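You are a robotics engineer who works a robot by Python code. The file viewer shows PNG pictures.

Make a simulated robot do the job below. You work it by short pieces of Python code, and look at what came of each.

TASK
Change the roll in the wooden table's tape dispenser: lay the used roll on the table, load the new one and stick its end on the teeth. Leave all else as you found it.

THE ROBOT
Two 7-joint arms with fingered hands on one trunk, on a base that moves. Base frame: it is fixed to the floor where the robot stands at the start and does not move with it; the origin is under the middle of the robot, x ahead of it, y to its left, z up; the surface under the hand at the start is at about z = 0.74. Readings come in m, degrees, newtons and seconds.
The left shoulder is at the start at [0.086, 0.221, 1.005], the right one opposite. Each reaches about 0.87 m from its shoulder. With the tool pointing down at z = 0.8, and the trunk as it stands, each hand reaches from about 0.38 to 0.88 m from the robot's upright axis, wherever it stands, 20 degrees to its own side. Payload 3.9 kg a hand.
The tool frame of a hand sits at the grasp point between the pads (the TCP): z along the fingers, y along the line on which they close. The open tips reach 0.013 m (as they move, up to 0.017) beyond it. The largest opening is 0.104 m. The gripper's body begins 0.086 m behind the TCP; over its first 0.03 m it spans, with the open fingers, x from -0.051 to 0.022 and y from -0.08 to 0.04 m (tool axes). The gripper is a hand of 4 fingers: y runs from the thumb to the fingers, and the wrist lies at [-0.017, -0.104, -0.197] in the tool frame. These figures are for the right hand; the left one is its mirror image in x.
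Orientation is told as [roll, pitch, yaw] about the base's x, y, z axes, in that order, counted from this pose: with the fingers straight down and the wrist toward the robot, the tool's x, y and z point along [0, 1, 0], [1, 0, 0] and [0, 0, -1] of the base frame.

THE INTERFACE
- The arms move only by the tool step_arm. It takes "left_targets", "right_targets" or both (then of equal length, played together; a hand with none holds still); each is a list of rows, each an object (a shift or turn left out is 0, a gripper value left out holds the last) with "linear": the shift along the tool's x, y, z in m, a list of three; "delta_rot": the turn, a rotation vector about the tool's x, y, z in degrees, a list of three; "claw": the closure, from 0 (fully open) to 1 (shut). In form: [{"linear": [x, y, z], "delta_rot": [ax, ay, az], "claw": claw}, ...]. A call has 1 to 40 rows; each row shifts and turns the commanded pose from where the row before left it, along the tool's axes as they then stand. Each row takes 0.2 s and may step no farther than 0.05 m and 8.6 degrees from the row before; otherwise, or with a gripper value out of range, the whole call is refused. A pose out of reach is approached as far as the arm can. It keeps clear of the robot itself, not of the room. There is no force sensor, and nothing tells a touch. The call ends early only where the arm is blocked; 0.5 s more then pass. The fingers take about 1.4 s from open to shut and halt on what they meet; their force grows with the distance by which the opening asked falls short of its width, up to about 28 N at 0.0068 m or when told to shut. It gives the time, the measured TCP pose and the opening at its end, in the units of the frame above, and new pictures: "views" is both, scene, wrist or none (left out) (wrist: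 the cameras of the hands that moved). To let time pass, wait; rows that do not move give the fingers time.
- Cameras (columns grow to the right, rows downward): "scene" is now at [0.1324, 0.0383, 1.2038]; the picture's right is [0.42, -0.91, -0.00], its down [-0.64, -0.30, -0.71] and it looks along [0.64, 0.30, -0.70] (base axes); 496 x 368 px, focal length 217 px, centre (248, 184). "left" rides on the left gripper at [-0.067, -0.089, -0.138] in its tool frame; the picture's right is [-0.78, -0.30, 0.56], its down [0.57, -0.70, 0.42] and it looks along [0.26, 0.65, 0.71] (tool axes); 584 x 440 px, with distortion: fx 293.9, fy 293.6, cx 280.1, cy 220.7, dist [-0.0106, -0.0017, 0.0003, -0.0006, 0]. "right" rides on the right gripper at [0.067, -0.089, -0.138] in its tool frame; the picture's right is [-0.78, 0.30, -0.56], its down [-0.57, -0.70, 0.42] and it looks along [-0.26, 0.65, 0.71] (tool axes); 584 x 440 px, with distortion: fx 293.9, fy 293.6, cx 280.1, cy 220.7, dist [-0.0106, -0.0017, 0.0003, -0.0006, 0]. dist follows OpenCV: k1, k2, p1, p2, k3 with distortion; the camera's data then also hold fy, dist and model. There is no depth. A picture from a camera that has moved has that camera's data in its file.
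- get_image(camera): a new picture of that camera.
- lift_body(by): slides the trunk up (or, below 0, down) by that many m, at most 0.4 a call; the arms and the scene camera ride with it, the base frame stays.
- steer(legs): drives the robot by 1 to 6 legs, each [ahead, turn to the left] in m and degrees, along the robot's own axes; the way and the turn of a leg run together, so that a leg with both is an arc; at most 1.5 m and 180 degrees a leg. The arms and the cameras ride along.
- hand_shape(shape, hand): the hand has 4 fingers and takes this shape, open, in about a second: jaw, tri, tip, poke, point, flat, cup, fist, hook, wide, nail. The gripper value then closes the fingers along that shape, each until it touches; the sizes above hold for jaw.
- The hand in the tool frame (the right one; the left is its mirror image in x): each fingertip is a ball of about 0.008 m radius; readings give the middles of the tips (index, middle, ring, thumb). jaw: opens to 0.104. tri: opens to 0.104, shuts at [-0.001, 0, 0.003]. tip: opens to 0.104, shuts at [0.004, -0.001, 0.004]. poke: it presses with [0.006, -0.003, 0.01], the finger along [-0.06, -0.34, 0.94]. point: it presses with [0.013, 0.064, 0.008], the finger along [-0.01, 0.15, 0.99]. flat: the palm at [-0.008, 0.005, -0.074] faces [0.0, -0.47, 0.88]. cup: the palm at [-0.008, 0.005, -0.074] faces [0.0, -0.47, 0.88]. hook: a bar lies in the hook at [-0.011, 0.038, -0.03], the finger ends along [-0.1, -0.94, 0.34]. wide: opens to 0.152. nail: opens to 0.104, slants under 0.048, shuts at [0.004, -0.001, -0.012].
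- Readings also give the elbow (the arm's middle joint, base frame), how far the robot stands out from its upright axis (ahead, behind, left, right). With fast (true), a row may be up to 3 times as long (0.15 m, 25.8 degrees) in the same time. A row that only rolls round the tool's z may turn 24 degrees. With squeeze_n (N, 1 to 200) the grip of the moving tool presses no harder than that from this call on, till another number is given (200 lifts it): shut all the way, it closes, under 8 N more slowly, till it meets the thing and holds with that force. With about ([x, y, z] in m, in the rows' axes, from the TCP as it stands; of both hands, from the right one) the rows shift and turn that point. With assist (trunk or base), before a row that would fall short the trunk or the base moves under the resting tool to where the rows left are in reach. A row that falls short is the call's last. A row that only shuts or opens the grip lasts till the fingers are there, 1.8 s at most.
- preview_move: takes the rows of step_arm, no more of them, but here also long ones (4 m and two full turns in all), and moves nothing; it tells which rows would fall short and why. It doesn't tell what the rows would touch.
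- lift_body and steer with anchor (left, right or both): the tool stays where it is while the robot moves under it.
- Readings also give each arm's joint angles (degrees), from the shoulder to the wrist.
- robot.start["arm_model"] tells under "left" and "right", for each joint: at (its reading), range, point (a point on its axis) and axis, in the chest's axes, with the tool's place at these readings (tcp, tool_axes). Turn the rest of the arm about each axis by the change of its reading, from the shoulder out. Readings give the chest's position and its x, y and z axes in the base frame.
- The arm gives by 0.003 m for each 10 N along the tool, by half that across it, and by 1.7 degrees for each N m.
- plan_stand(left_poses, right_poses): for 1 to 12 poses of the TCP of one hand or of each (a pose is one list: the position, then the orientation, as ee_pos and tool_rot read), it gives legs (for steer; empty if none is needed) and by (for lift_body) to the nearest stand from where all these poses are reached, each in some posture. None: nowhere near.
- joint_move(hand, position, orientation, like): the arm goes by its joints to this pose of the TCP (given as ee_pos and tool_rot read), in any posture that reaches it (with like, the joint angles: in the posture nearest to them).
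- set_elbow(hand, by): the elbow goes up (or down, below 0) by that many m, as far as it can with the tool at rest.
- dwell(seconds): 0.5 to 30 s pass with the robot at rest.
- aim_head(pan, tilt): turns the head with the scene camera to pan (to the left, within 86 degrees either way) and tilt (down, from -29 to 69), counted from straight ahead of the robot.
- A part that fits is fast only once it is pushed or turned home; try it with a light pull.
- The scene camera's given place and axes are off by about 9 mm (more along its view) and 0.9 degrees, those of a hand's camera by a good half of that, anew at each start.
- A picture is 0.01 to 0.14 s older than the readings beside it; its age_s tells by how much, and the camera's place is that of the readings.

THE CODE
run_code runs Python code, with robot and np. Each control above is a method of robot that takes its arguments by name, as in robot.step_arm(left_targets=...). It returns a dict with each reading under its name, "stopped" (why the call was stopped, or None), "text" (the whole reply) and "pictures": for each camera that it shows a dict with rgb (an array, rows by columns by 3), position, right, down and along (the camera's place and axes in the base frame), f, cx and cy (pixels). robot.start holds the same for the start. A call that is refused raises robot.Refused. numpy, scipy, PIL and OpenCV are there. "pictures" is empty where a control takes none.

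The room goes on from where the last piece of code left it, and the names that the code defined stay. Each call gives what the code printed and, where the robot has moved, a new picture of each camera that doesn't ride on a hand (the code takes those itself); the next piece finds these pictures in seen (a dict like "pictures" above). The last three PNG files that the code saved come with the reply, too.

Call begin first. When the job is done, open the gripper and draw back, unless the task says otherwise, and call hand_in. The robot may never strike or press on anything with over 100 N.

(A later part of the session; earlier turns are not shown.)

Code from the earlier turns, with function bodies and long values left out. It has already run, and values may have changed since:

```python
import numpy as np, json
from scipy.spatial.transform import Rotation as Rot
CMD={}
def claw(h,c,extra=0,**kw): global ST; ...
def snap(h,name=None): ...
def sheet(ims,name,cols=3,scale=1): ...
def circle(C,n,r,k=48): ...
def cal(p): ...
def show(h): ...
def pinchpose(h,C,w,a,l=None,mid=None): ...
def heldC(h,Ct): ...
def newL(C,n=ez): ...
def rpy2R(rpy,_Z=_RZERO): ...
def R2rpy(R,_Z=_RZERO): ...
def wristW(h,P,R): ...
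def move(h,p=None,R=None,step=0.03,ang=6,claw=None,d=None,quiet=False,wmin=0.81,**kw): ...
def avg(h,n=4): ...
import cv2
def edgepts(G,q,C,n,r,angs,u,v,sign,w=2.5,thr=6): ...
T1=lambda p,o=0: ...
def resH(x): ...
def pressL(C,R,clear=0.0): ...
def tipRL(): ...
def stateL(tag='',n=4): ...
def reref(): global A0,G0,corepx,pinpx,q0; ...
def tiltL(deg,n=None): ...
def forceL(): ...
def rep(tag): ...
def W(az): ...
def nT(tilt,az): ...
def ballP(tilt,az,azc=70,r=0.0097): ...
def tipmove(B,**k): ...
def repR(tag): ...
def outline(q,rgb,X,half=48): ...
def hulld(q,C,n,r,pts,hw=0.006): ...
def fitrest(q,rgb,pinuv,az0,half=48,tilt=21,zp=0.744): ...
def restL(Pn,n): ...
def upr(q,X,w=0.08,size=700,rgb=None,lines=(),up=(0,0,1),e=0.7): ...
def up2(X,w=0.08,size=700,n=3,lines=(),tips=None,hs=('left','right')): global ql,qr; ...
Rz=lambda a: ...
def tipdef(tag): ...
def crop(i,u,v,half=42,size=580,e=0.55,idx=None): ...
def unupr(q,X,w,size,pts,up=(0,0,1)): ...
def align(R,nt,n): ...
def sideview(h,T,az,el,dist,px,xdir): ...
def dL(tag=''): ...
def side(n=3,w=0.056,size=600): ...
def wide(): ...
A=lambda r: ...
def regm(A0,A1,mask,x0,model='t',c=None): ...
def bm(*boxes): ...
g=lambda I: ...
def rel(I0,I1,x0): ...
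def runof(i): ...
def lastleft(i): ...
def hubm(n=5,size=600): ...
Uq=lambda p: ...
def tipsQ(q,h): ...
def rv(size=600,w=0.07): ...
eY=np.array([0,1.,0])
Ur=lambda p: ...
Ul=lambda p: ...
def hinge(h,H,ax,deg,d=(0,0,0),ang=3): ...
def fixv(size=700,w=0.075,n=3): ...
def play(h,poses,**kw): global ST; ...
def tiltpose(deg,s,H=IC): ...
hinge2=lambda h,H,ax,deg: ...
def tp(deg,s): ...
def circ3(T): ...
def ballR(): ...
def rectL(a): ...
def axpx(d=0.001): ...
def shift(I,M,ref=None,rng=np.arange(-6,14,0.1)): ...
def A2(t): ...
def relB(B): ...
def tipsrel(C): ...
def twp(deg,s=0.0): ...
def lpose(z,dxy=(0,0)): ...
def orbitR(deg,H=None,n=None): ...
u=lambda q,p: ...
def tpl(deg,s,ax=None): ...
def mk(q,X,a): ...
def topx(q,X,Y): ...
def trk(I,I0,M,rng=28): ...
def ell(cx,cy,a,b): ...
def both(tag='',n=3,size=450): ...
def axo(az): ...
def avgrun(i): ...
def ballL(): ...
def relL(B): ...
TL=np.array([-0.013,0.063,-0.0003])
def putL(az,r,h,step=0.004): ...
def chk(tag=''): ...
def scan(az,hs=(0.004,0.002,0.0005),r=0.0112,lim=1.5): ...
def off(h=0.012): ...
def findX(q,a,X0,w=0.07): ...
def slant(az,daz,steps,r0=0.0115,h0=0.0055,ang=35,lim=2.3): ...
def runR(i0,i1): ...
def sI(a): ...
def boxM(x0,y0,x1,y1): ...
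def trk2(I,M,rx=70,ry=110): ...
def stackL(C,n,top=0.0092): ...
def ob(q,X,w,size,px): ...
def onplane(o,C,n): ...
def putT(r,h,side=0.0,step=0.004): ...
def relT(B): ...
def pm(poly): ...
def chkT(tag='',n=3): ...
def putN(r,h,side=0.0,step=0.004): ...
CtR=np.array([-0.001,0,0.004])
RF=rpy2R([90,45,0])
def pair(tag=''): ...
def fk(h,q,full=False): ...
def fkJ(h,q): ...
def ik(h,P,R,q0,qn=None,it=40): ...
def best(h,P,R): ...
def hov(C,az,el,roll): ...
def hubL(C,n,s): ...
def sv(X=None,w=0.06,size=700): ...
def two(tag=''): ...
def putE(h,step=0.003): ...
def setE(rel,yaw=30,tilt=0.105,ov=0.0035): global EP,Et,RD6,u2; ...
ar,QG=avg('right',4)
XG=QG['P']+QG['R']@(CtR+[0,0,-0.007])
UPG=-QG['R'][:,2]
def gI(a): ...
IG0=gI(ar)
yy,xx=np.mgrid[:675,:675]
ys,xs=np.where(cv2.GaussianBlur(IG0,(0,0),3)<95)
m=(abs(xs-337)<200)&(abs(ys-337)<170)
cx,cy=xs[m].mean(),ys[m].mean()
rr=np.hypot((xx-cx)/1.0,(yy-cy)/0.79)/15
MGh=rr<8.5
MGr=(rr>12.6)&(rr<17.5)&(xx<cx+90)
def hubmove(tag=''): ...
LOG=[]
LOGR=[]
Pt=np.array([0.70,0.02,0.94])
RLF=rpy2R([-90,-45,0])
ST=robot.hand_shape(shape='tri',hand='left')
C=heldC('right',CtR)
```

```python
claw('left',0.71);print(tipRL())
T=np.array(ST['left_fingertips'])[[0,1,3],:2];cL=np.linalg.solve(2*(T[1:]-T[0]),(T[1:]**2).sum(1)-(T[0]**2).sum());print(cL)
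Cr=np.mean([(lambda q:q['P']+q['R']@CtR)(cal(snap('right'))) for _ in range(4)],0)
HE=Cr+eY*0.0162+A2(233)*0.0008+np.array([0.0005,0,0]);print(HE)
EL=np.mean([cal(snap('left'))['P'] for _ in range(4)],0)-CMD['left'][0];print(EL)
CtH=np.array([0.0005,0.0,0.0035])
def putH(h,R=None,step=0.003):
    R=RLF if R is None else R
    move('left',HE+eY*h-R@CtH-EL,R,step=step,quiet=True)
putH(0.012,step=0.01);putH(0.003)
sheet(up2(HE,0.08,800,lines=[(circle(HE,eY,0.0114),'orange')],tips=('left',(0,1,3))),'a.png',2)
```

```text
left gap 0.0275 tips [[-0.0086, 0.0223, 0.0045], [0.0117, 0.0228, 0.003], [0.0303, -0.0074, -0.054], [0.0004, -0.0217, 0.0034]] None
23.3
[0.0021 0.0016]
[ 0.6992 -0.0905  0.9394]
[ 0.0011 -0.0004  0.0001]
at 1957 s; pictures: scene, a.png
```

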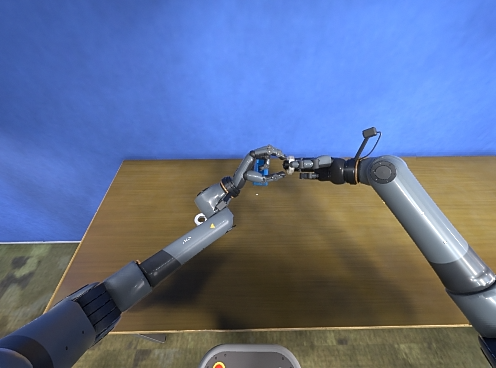

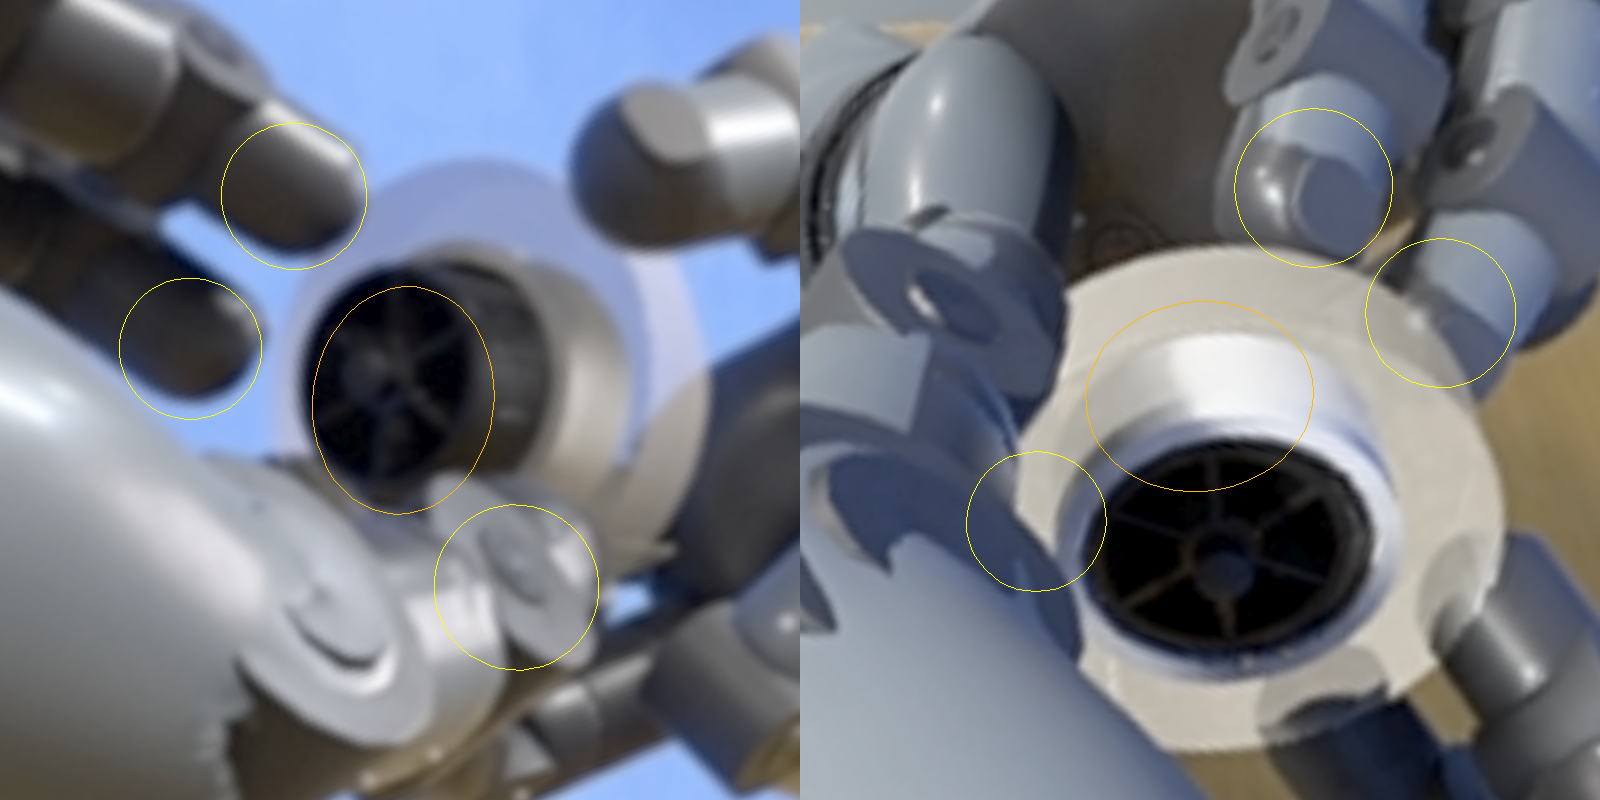

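```python
HE=HE+[-0.0003,0.0027,0.001]
putH(-0.0015)
ar,QG=avg('right',4);XG=QG['P']+QG['R']@(CtR+[0,0,-0.007]);UPG=-QG['R'][:,2];IG0=gI(ar)
def hubmove(tag=''):
    ar,q=avg('right',3);a,qq=avg('left',2);J=gI(ar);h,c1=trk(J,IG0,MGh,90);r,c2=trk(J,IG0,MGr,60)
    LOG.append(upr(qq,HE-eY*0.005,0.06,450,a,e=0.5));LOGR.append(upr(QG,XG,0.045,450,ar,e=0.4,up=UPG))
    e=(q['P']-CMD['right'][0])*1000;el=(qq['P']-CMD['left'][0]-EL)*1000
    print(tag,'errR',np.round(e,1),'errL',np.round(el,1),'hub rel core: side %.2f up %.2f (%.2f) | core %s (%.2f)'%((h-r)[0]/15,-(h-r)[1]/15/0.61,c1,np.round(r/15,2),c2));return -(h-r)[1]/15/0.61,el[1],r/15
LOG=[];LOGR=[];hubmove('open')
claw('left',1.0,extra=2,squeeze_n=8);print(tipRL());hubmove('pinched')
RyL=lambda d:Rot.from_rotvec(eY*np.radians(d)).as_matrix()@RLF
move('left',HE-eY*0.0015-RyL(10)@CtH-EL,RyL(10),ang=2.5,quiet=True);hubmove('twist 10')
sheet(LOG+LOGR,'a.png',3,1.2)
```

```text
open errR [-0.1 -0.8  0.7] errL [-0.4  0.5 -1.4] hub rel core: side 0.00 up -0.00 (0.99) | core [0. 0.] (1.00)
left gap 0.0148 tips [[-0.0082, 0.0149, 0.0037], [0.0112, 0.0137, 0.0028], [0.0299, -0.0074, -0.0592], [-0.001, -0.0093, 0.0009]] None
13.9
pinched errR [ 0.2 -0.8  0.6] errL [-0.4  0.9 -0.7] hub rel core: side 0.07 up 0.22 (0.88) | core [-0.6  0.4] (0.95)
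twist 10 errR [ 0.1 -1.9  1. ] errL [-0.2  1.2 -0.4] hub rel core: side 0.13 up 0.11 (0.94) | core [-0.27  0.  ] (0.99)
at 1960 s; pictures: scene, a.png
```

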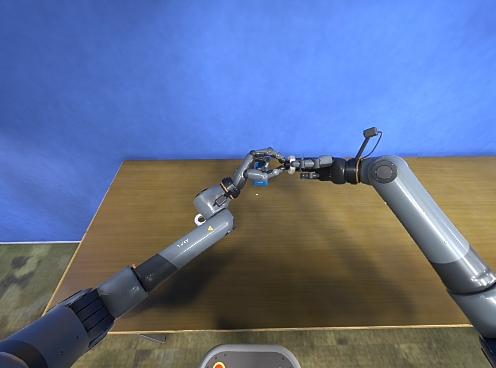

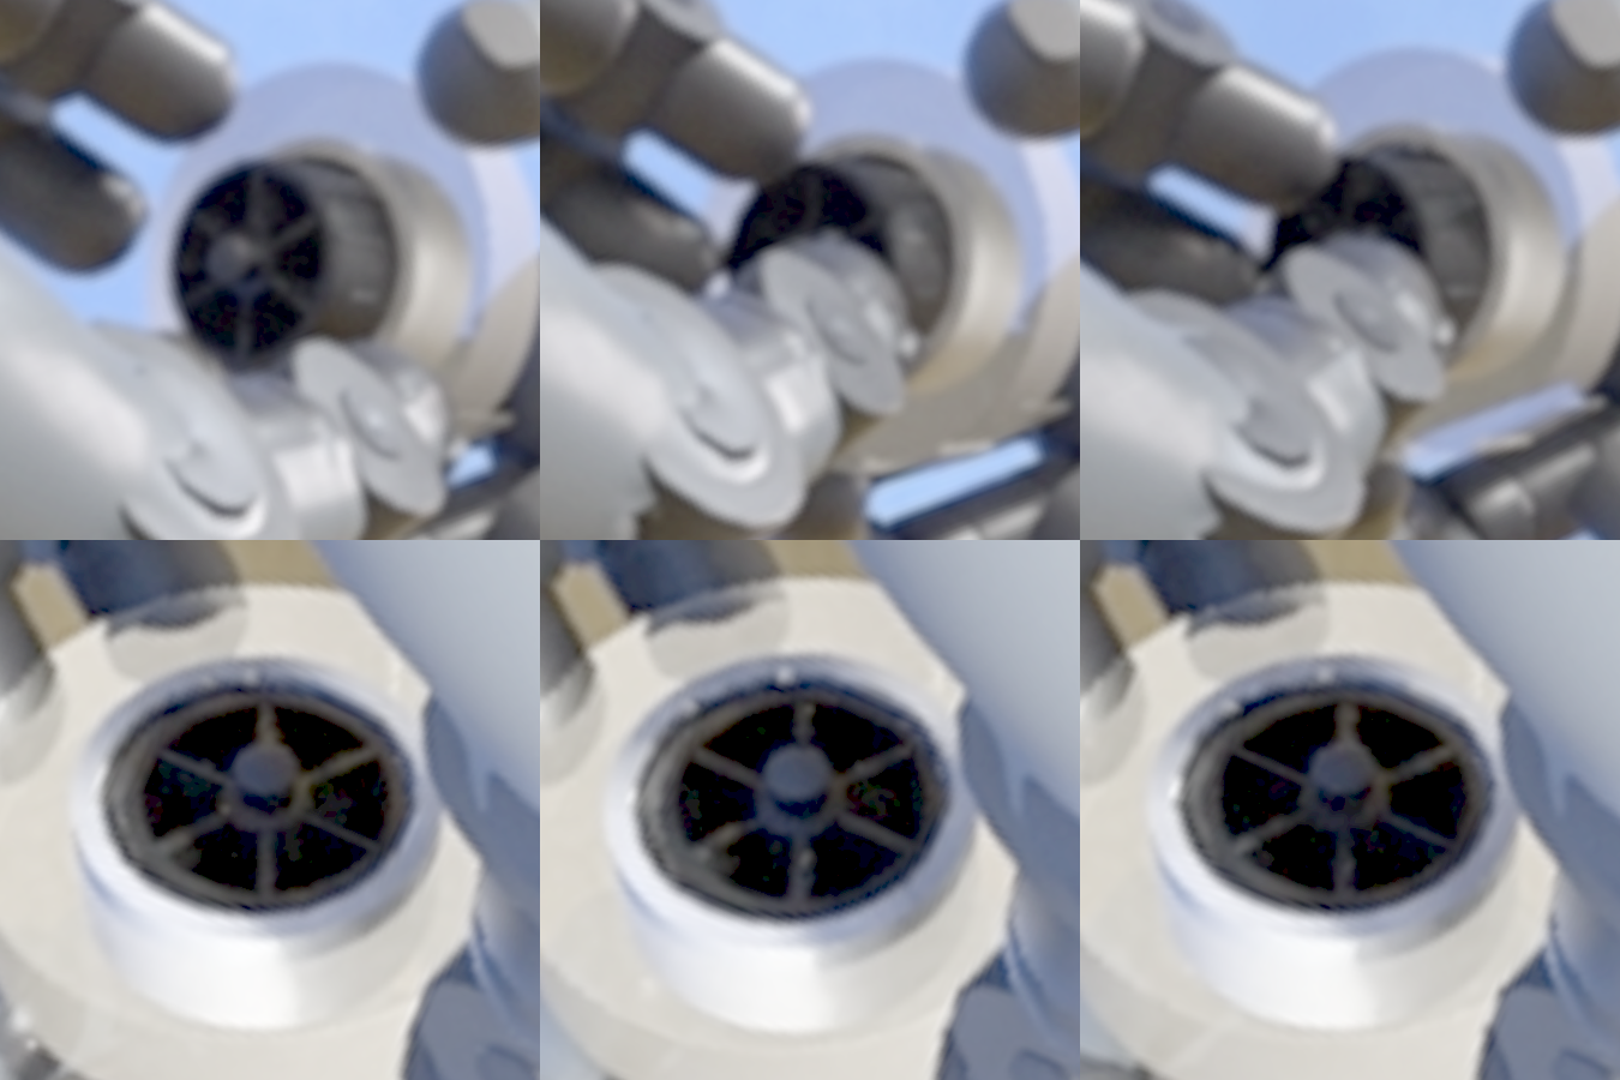

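```python
claw('left',0.70);putH(-0.0015)
HE=HE+[0.0008,-0.003,0.0]
LOG=[];LOGR=[]
putH(-0.0015);hubmove('open')
claw('left',0.77);hubmove('nearly');print(tipRL())
claw('left',1.0,extra=2,squeeze_n=8);print(tipRL());hubmove('pinched')
sheet(LOG+LOGR,'a.png',3,1.2)
```

```text
left gap 0.0297 tips [[-0.0092, 0.0231, 0.005], [0.0111, 0.0236, 0.0041], [0.0288, -0.0077, -0.0543], [-0.0002, -0.0251, 0.0027]] None
open errR [-0.  -0.8  0.2] errL [-0.2  0.1 -0.2] hub rel core: side 0.00 up 0.22 (0.94) | core [-0.2  0. ] (0.99)
left gap 0.0242 tips [[-0.0094, 0.0203, 0.0037], [0.0108, 0.0191, 0.0038], [0.0288, -0.0077, -0.0543], [0.0003, -0.021, 0.0031]] None
nearly errR [-0.  -0.8  0.2] errL [-0.2  0.2 -0.2] hub rel core: side -0.07 up -0.00 (0.89) | core [-0.27  0.07] (0.99)
21.6
left gap 0.0188 tips [[-0.0083, 0.0178, 0.0035], [0.011, 0.0157, 0.0032], [0.0299, -0.0069, -0.0614], [-0.0004, -0.0176, 0.0035]] None
18.6
pinched errR [ 0.1 -0.8  0.4] errL [-0.3  0.1 -0.4] hub rel core: side -0.07 up -0.11 (0.91) | core [-0.27  0.  ] (0.99)
at 1966 s; pictures: scene, a.png
```

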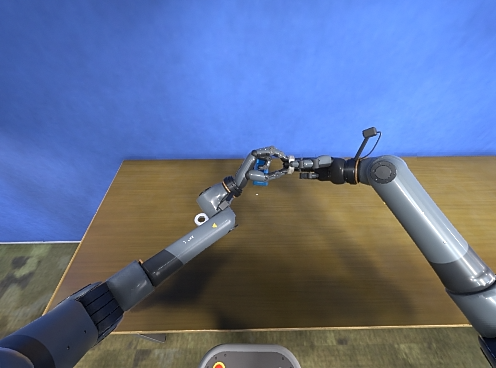

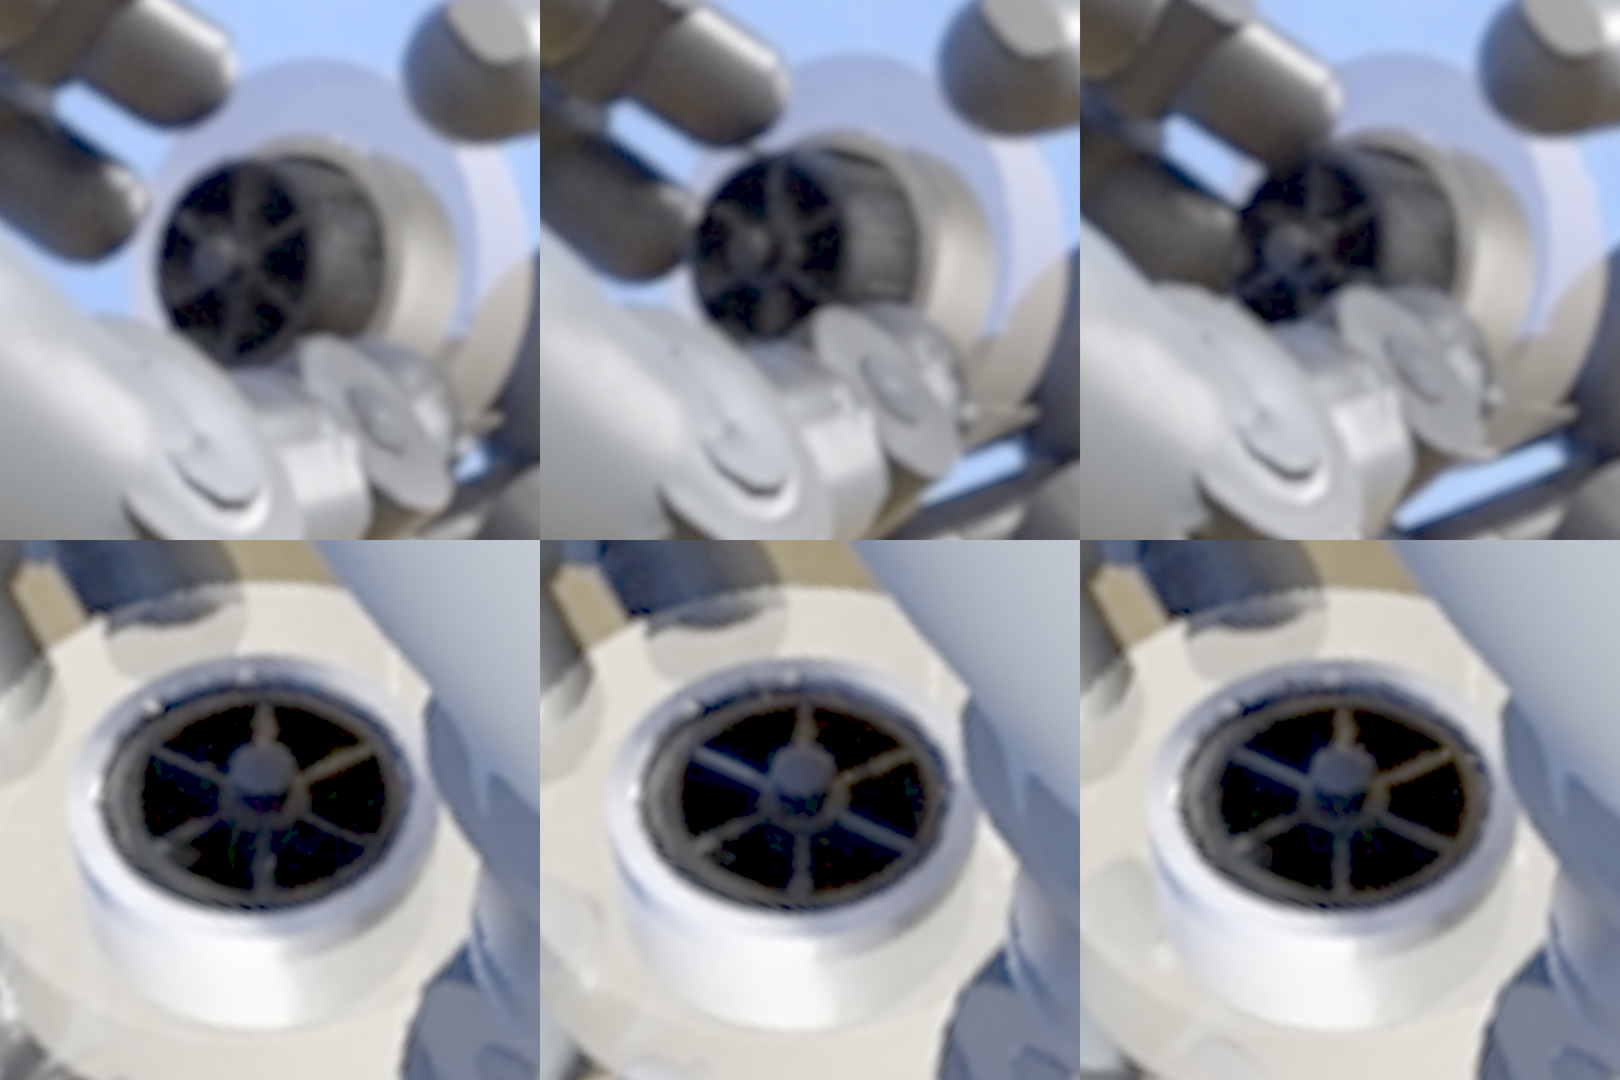

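```python
LOG=[];LOGR=[]
def twist(d,h=-0.0015): move('left',HE+eY*h-RyL(d)@CtH-EL,RyL(d),ang=3,step=0.002,quiet=True)
twist(12);hubmove('twist 12')
twist(-12);hubmove('twist -12')
twist(0,-0.004);hubmove('push')
claw('left',1.0)
sheet(LOG+LOGR,'a.png',3,1.2)
```

```text
twist 12 errR [ 0.  -0.9  0.3] errL [-0.7 -0.1 -0.1] hub rel core: side 0.00 up -0.11 (0.89) | core [-0.47  0.13] (0.99)
twist -12 errR [ 0.  -0.5  1.2] errL [-1.  -0.1  0.8] hub rel core: side 0.00 up -0.11 (0.90) | core [0.73 0.2 ] (0.99)
push errR [ 0.  -1.1  0.7] errL [-0.3  0.5  0.4] hub rel core: side 0.00 up -0.11 (0.89) | core [-0.67 -0.13] (0.99)
left gap 0.0182 tips [[-0.008, 0.0165, 0.0042], [0.0107, 0.0163, 0.0028], [0.0294, -0.0045, -0.0654], [0.0008, -0.0174, 0.0024]] None
at 1972 s; pictures: scene, a.png
```

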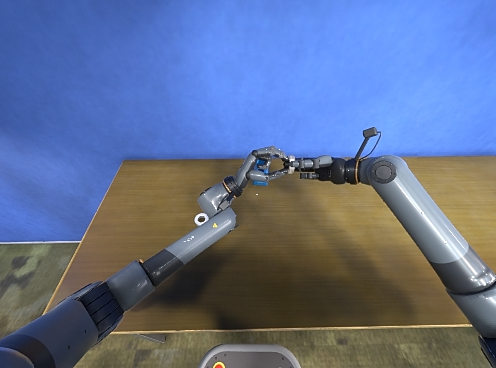

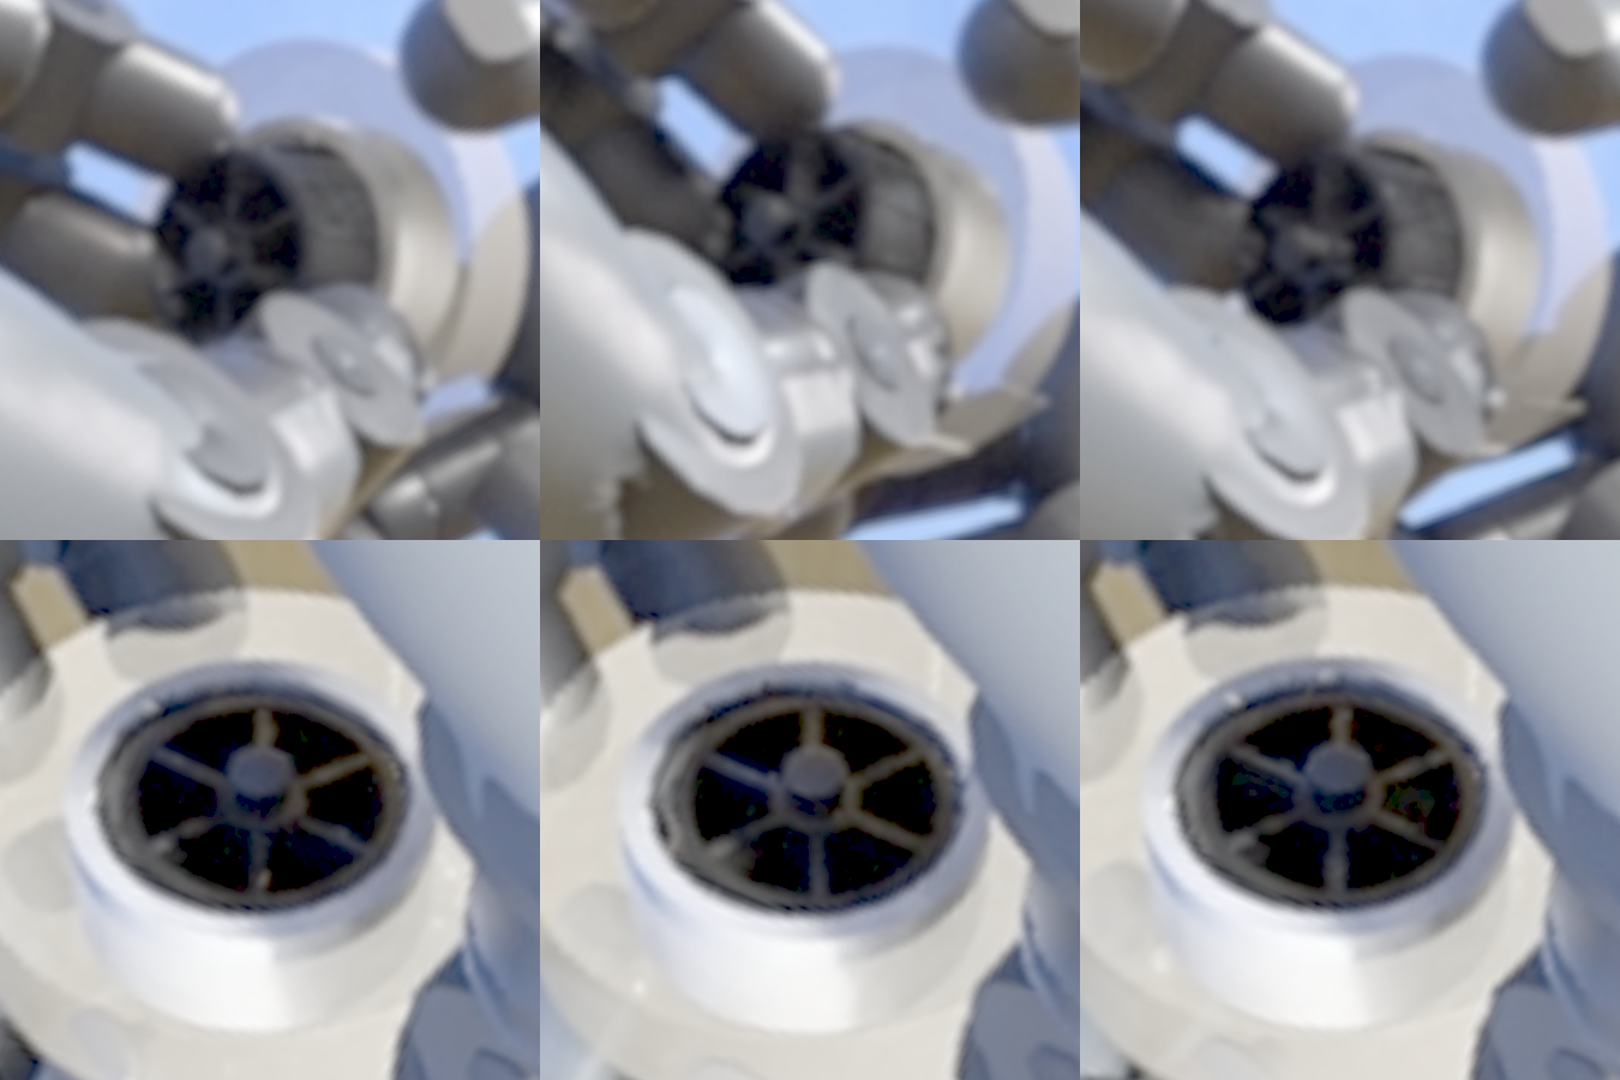

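```python
twist(0,-0.0025)
claw('left',1.0,extra=1,squeeze_n=18);claw('right',1.0,extra=1,squeeze_n=24);print(tipRL())
LOG=[];LOGR=[]
for h in(-0.005,-0.0075,-0.010):
    twist(0,h);s,e,r=hubmove('h %.1f'%(h*1000))
    if e>3 or abs(s)>1: break
sheet(LOG+LOGR,'a.png',len(LOG),1.2)
```

```text
left gap 0.0156 tips [[-0.008, 0.0165, 0.0042], [0.0108, 0.0147, 0.0039], [0.0297, -0.0039, -0.0648], [0.0, -0.0158, 0.0028]] None
right gap 0.0376 tips [[0.0085, 0.0263, 0.0033], [-0.0109, 0.0256, 0.0039], [-0.0305, -0.0031, -0.0655], [-0.0001, -0.0303, 0.0026]] None
17.1
h -5.0 errR [ 0.8 -1.3  0.5] errL [ 0.2  1.  -0.5] hub rel core: side 0.00 up -0.22 (0.93) | core [-0.53 -0.33] (0.99)
h -7.5 errR [ 1.7 -4.   0.5] errL [-0.3  1.8 -0.3] hub rel core: side 0.07 up -0.00 (0.89) | core [-0.8  -0.47] (0.99)
h -10.0 errR [ 1.8 -4.3  0.8] errL [-0.3  1.7 -0.3] hub rel core: side 0.07 up -0.00 (0.91) | core [-0.6  -0.33] (0.99)
at 1977 s; pictures: scene, a.png
```

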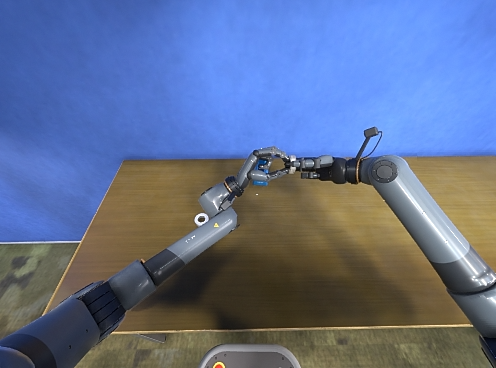

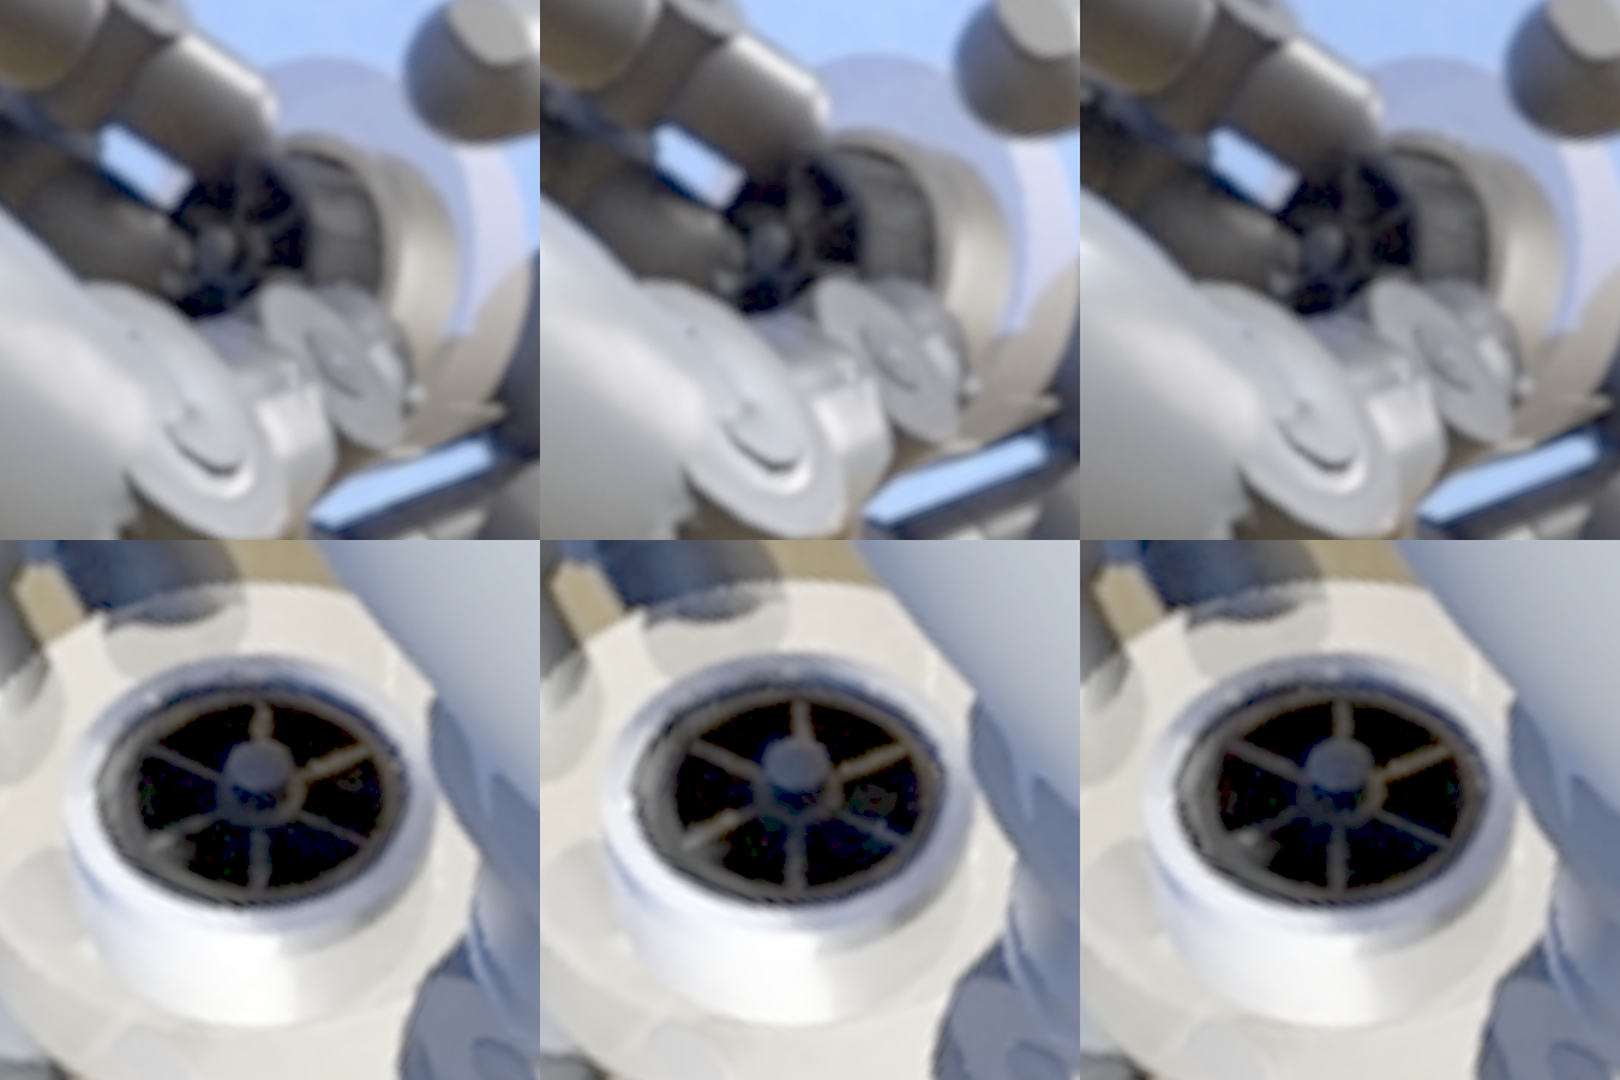

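```python
twist(0,-0.003);claw('left',0.70);putH(0.012,step=0.005);putH(0.07,step=0.02)
claw('right',1.0,extra=1,squeeze_n=20)
ST=robot.hand_shape(shape='point',hand='left')
def Rpoint(dors,pitch=32):
    M=np.array([A2(dors),np.cross(eY,A2(dors)),eY]).T;return M@rpy2R([0,pitch,0])
RP2=Rpoint(64)
def putB(az,r,h,side=0.0,step=0.004): move('left',HE+A2(az)*r+A2(az-90)*side+eY*h-RP2@TL-EL,RP2,step=step,quiet=True)
Pq=HE+A2(113)*0.0097+eY*0.03-RP2@TL;print(Pq,R2rpy(RP2),wristW('left',Pq,RP2),ik('left',Pq,RP2,ST['left_joint angles'])[:2])
putB(113,0.0097,0.05,-0.0023,step=0.02);show('left')
putB(113,0.0097,0.018,-0.0023,step=0.01);show('left')
B=np.mean([ballL() for _ in range(3)],0);print(np.round((B-HE)*1000,1))
sheet(up2(HE,0.08,800,lines=[(circle(HE,eY,0.0114),'orange'),([HE,HE+A2(113)*0.02],'red')],tips=('left',(0,))),'a.png',2)
```

```text
left gap 0.0339 tips [[-0.0085, 0.0223, 0.0039], [0.0109, 0.0231, 0.0033], [0.0299, -0.007, -0.0537], [0.0, -0.0253, 0.0017]] None
right gap 0.0368 tips [[0.0092, 0.0283, 0.004], [-0.0112, 0.0255, 0.0039], [-0.0305, -0.0031, -0.0655], [0.0011, -0.0299, 0.0033]] None
[ 0.6841 -0.0277  0.8954] [-42.6262 -49.6604 -54.9488] [0.7065 0.1945 0.9025] (array([ 38.4665,  34.9902, -54.7826,  66.8559, -17.2247,  57.9993,
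        91.3536]), np.float64(7.591803121200438e-16))
left pos [ 0.6812 -0.0074  0.8943] rpy [-42.4 -49.6 -55.3] gap 0.0959 err mm [ 0.3 -0.1 -0.1] deg 0.24 q [40.6, 40.4, -61.2, 69.5, -8.6, 58.1, 86.8] elbow [0.4038, 0.3664, 0.9881] chest z 1.1466 
left pos [ 0.6829 -0.0385  0.8931] rpy [-42.4 -49.7 -55.1] gap 0.0959 err mm [ 2.   0.8 -1.3] deg 0.15 q [41.7, 37.1, -62.0, 69.1, -9.0, 55.0, 86.6] elbow [0.4143, 0.3498, 0.9833] chest z 1.1466 
[-6.2 18.7  7.4]
at 1988 s; pictures: scene, a.png
```

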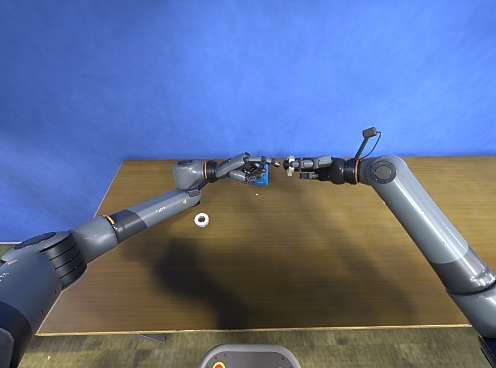

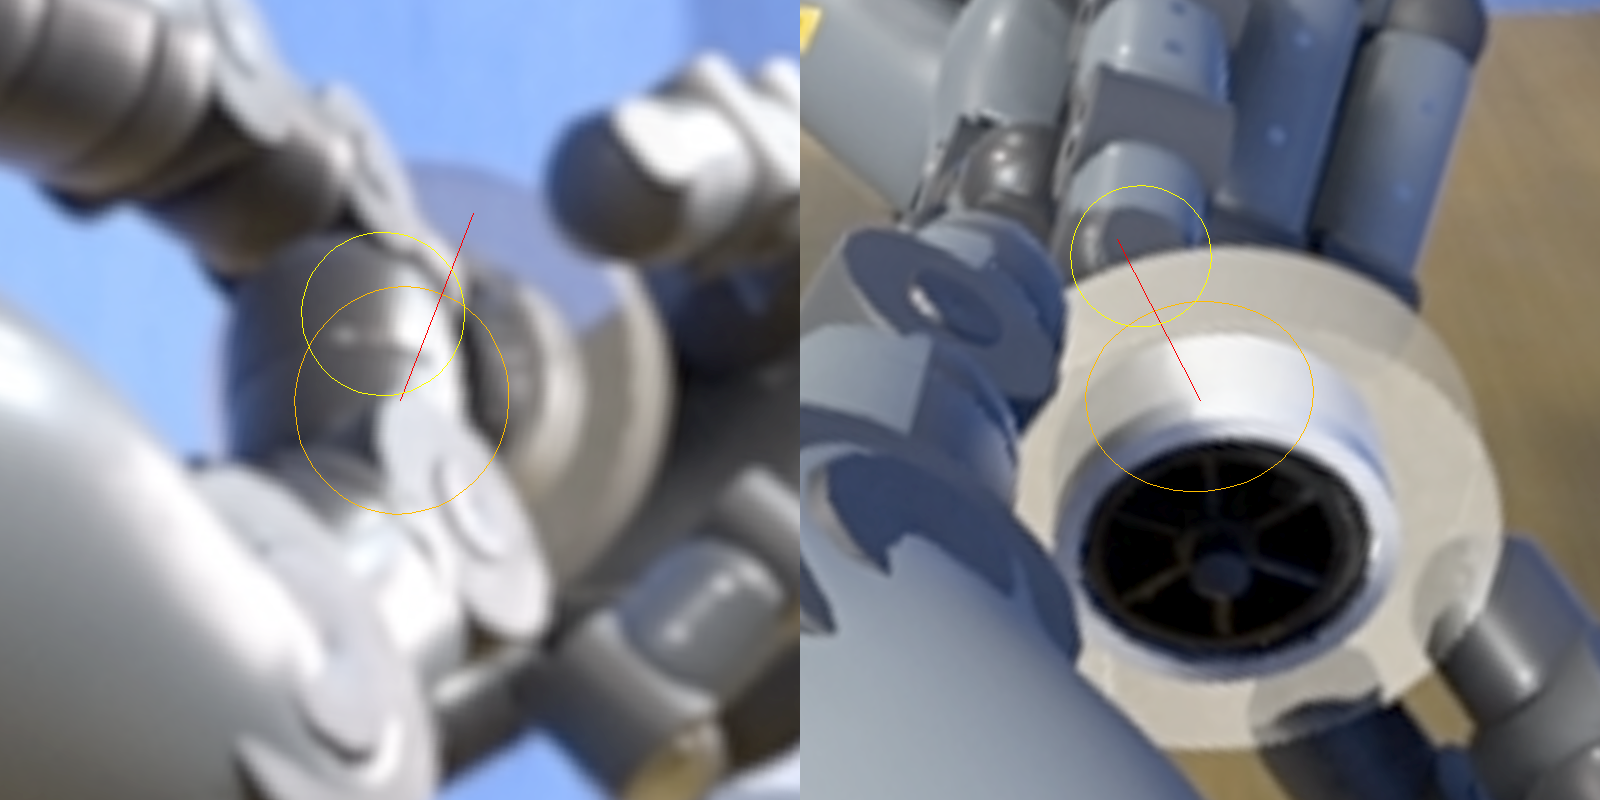

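```python
LOG=[];LOGR=[]
for h in(0.009,0.006,0.004,0.002,0.0,-0.002):
    putB(113,0.0097,h,-0.0023);s,e,r=hubmove('h %.1f'%(h*1000))
    if abs(s)>1.5 or np.abs(r).max()>2: break
sheet(LOGR,'a.png',3,1.2)
```

```text
h 9.0 errR [ 0.1 -0.5  0.8] errL [-1.4  0.3  0.5] hub rel core: side 0.07 up -0.11 (0.89) | core [0.   0.07] (1.00)
h 6.0 errR [ 0.2 -0.8  0.8] errL [-1.3  1.4  0.5] hub rel core: side 0.00 up -0.11 (0.94) | core [ 0.13 -0.07] (0.99)
h 4.0 errR [ 0.1 -1.7  0.1] errL [-0.8  1.8  0.5] hub rel core: side 0.07 up -0.22 (0.89) | core [ 0.07 -0.33] (0.98)
h 2.0 errR [ 0.6 -2.1  0.3] errL [-0.3  1.3  0.1] hub rel core: side 0.00 up -0.22 (0.92) | core [-0.07 -0.27] (0.98)
h 0.0 errR [ 0.7 -3.4  1.2] errL [-0.   2.2  0.5] hub rel core: side 0.00 up -0.22 (0.87) | core [ 0.07 -0.73] (0.96)
h -2.0 errR [ 1.3 -5.8  1.3] errL [0.4 2.2 0.4] hub rel core: side 0.00 up -0.55 (0.86) | core [ 0.33 -1.33] (0.90)
at 1992 s; pictures: scene, a.png
```

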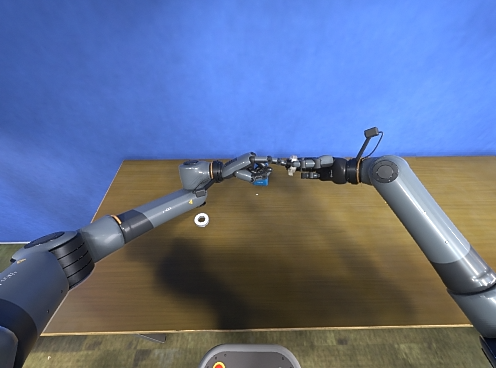

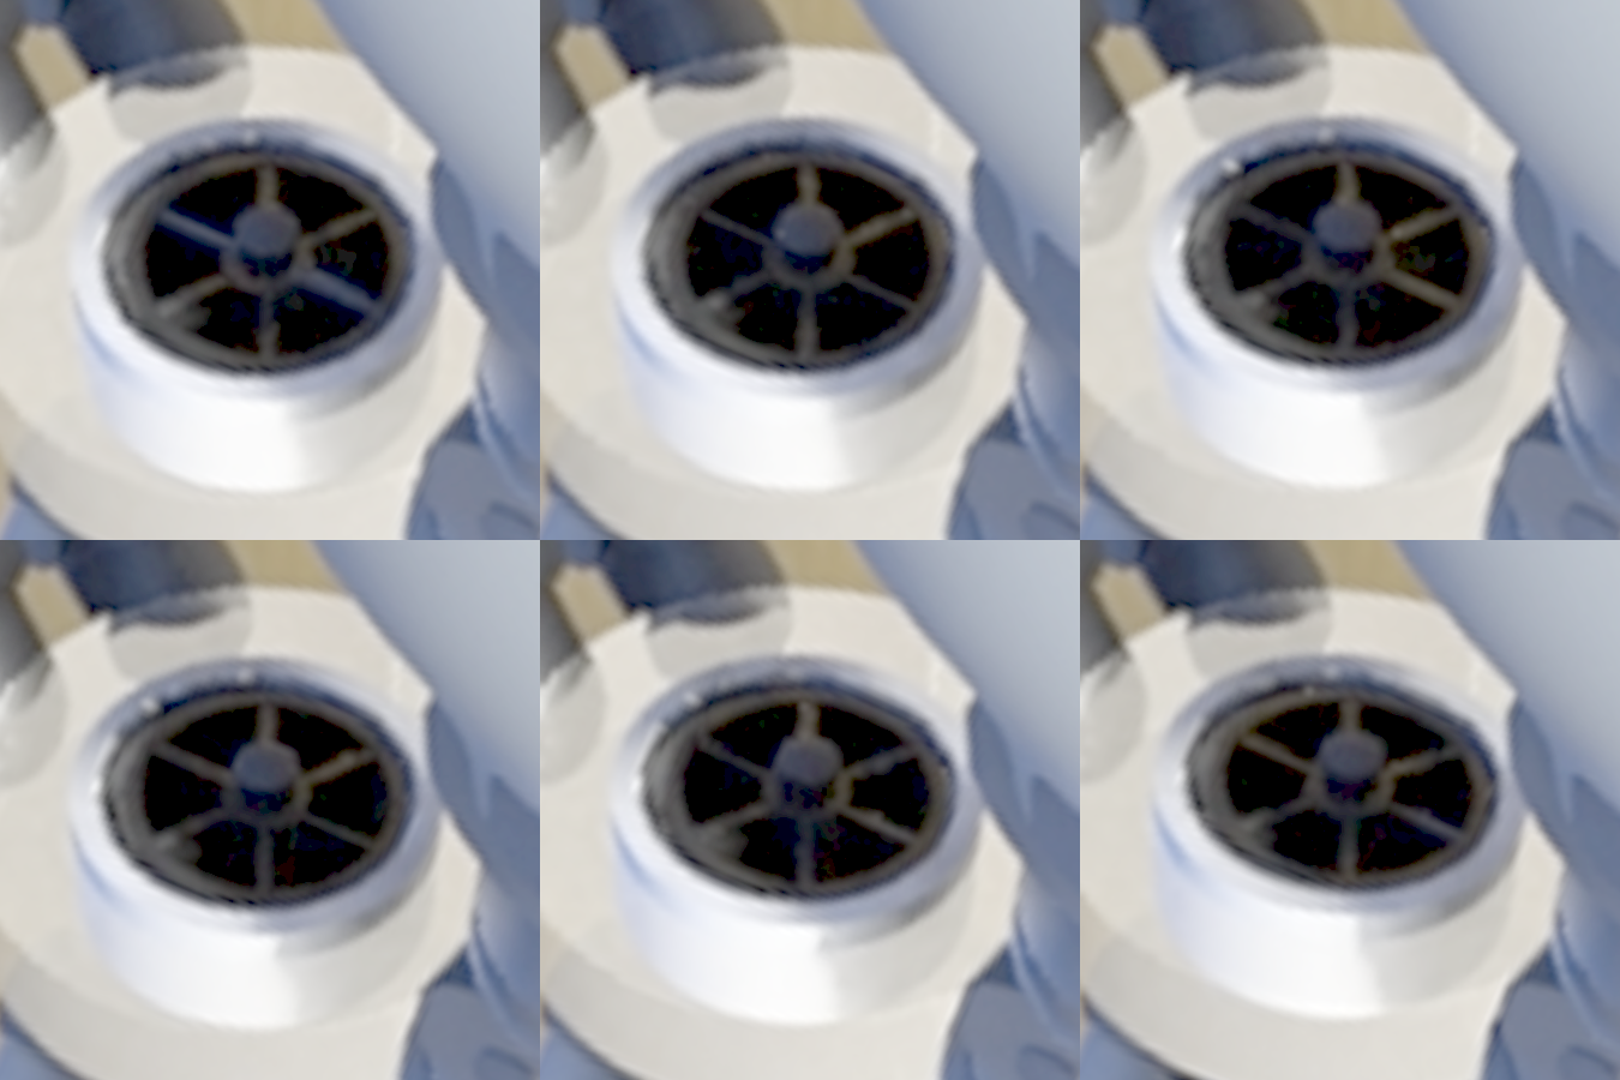

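```python
putB(113,0.0097,0.014,-0.0023);hubmove('free');putB(113,0.0097,0.07,-0.0023,step=0.02)
ST=robot.hand_shape(shape='tip',hand='left');claw('left',0.6)
def SP(th,h,tilt=22,up=0.0):
    a=-A2(th)*np.cos(np.radians(tilt))-eY*np.sin(np.radians(tilt))
    P,R=pinchpose('left',HE+eY*h+A2(th)*up,A2(th-90),a,l=[-0.0085,0.038,0],mid=[-0.0045,-0.0015,0.003]);return P-EL,R
P,R=SP(90,0.05,up=0.01);print(P,R2rpy(R),wristW('left',P,R),best('left',P,R)[:2])
move('left',[0.70,0.02,0.95],[-60,-30,-10],quiet=True);show('left')
move('left',P,R,quiet=True);show('left')
move('left',*SP(90,0.012,up=0.0),step=0.015,quiet=True);show('left')
EL=np.mean([cal(snap('left'))['P'] for _ in range(4)],0)-CMD['left'][0];print(EL)
sheet(up2(HE,0.09,800,lines=[(circle(HE,eY,0.0114),'orange'),(circle(HE-eY*0.0118,eY,0.0152),'lime')],tips=('left',(0,3))),'a.png',2)
```

```text
free errR [ 0.3 -0.5  0.6] errL [-1.5 -0.2  0.2] hub rel core: side 0.00 up -0.11 (0.91) | core [-0.13 -0.2 ] (0.98)
left gap 0.0382 tips [[-0.0087, 0.0271, 0.0035], [0.0108, -0.0046, -0.0459], [0.0298, -0.0061, -0.0544], [0.0001, -0.0292, 0.0031]] None
[ 0.6991 -0.0349  0.9512] [-21.5185   4.6905  11.7168] [0.5939 0.0332 1.1362] (np.float64(31.90254874788954), array([  61.2766,   41.5435,  -48.0403,  100.8314, -132.0975,   78.9931,
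        -97.8892]))
left pos [0.6993 0.02   0.9496] rpy [-60.1 -29.8 -10.2] gap 0.04 err mm [-0.7  0.  -0.4] deg 0.33 q [23.4, 52.7, -47.1, 106.0, -1.9, 8.2, 102.9] elbow [0.3268, 0.431, 0.9867] chest z 1.1466 
left pos [ 0.7002 -0.035   0.952 ] rpy [-21.5   4.9  11.7] gap 0.04 err mm [ 1.1 -0.1  0.8] deg 0.21 q [74.5, 49.8, -76.1, 117.3, 46.8, -70.1, 110.7] elbow [0.4738, 0.3634, 1.1425] chest z 1.1471 
left pos [ 0.6998 -0.0731  0.9417] rpy [-21.3   4.8  11.5] gap 0.04 err mm [ 0.7 -0.2  0.5] deg 0.34 q [75.3, 42.5, -77.2, 112.6, 44.8, -71.7, 112.8] elbow [0.4875, 0.3291, 1.1316] chest z 1.1471 
[-0.0002 -0.0003  0.0003]
at 2003 s; pictures: scene, a.png
```

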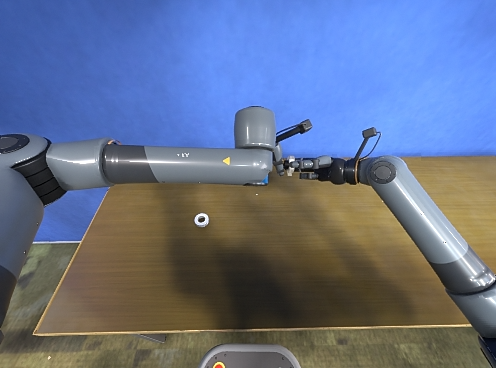

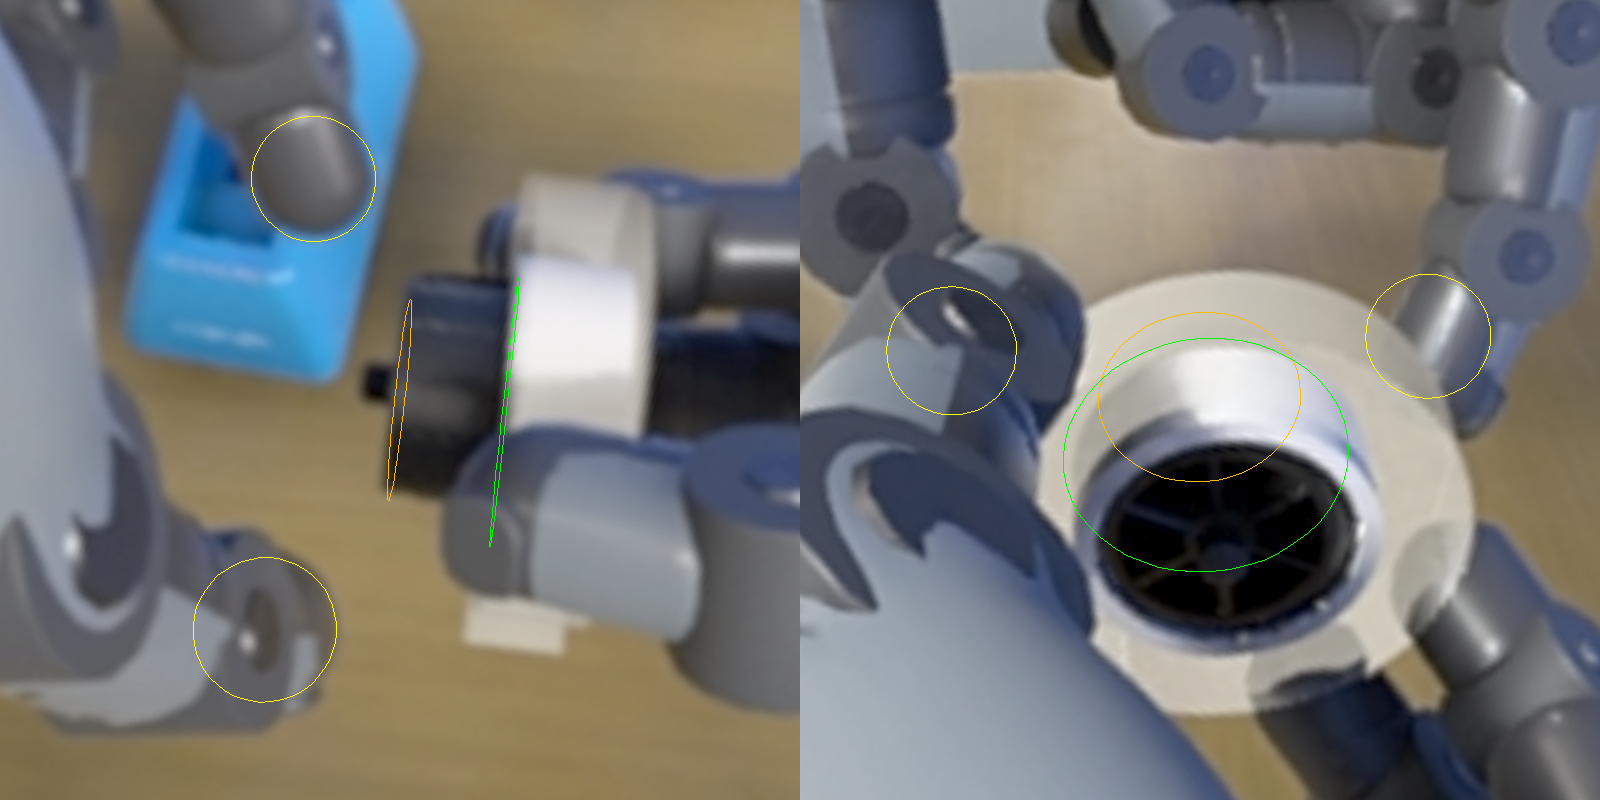

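```python
HE=HE+[0.0015,0.0003,0.0]
move('left',*SP(135,0.014,26),ang=5,quiet=True);show('left')
EL=np.mean([cal(snap('left'))['P'] for _ in range(4)],0)-CMD['left'][0];print(EL)
claw('left',0.66)
move('left',*SP(135,0.002,26),step=0.005,quiet=True)
sheet(up2(HE,0.09,800,lines=[(circle(HE,eY,0.0114),'orange'),(circle(HE-eY*0.0118,eY,0.0152),'lime')],tips=('left',(0,3))),'a.png',2)
```

```text
left pos [ 0.7029 -0.0691  0.9404] rpy [-35.9 -38.7  14.8] gap 0.04 err mm [ 1.6  1.6 -0.4] deg 0.3 q [64.7, 41.9, -93.8, 112.0, -24.7, -74.0, 137.8] elbow [0.4657, 0.342, 1.0701] chest z 1.1475 
[ 0.001  -0.0001 -0.0003]
left gap 0.036 tips [[-0.0097, 0.0244, 0.0048], [0.0109, -0.004, -0.0458], [0.0298, -0.0061, -0.0544], [0.0002, -0.0267, 0.003]] None
at 2008 s; pictures: scene, a.png
```

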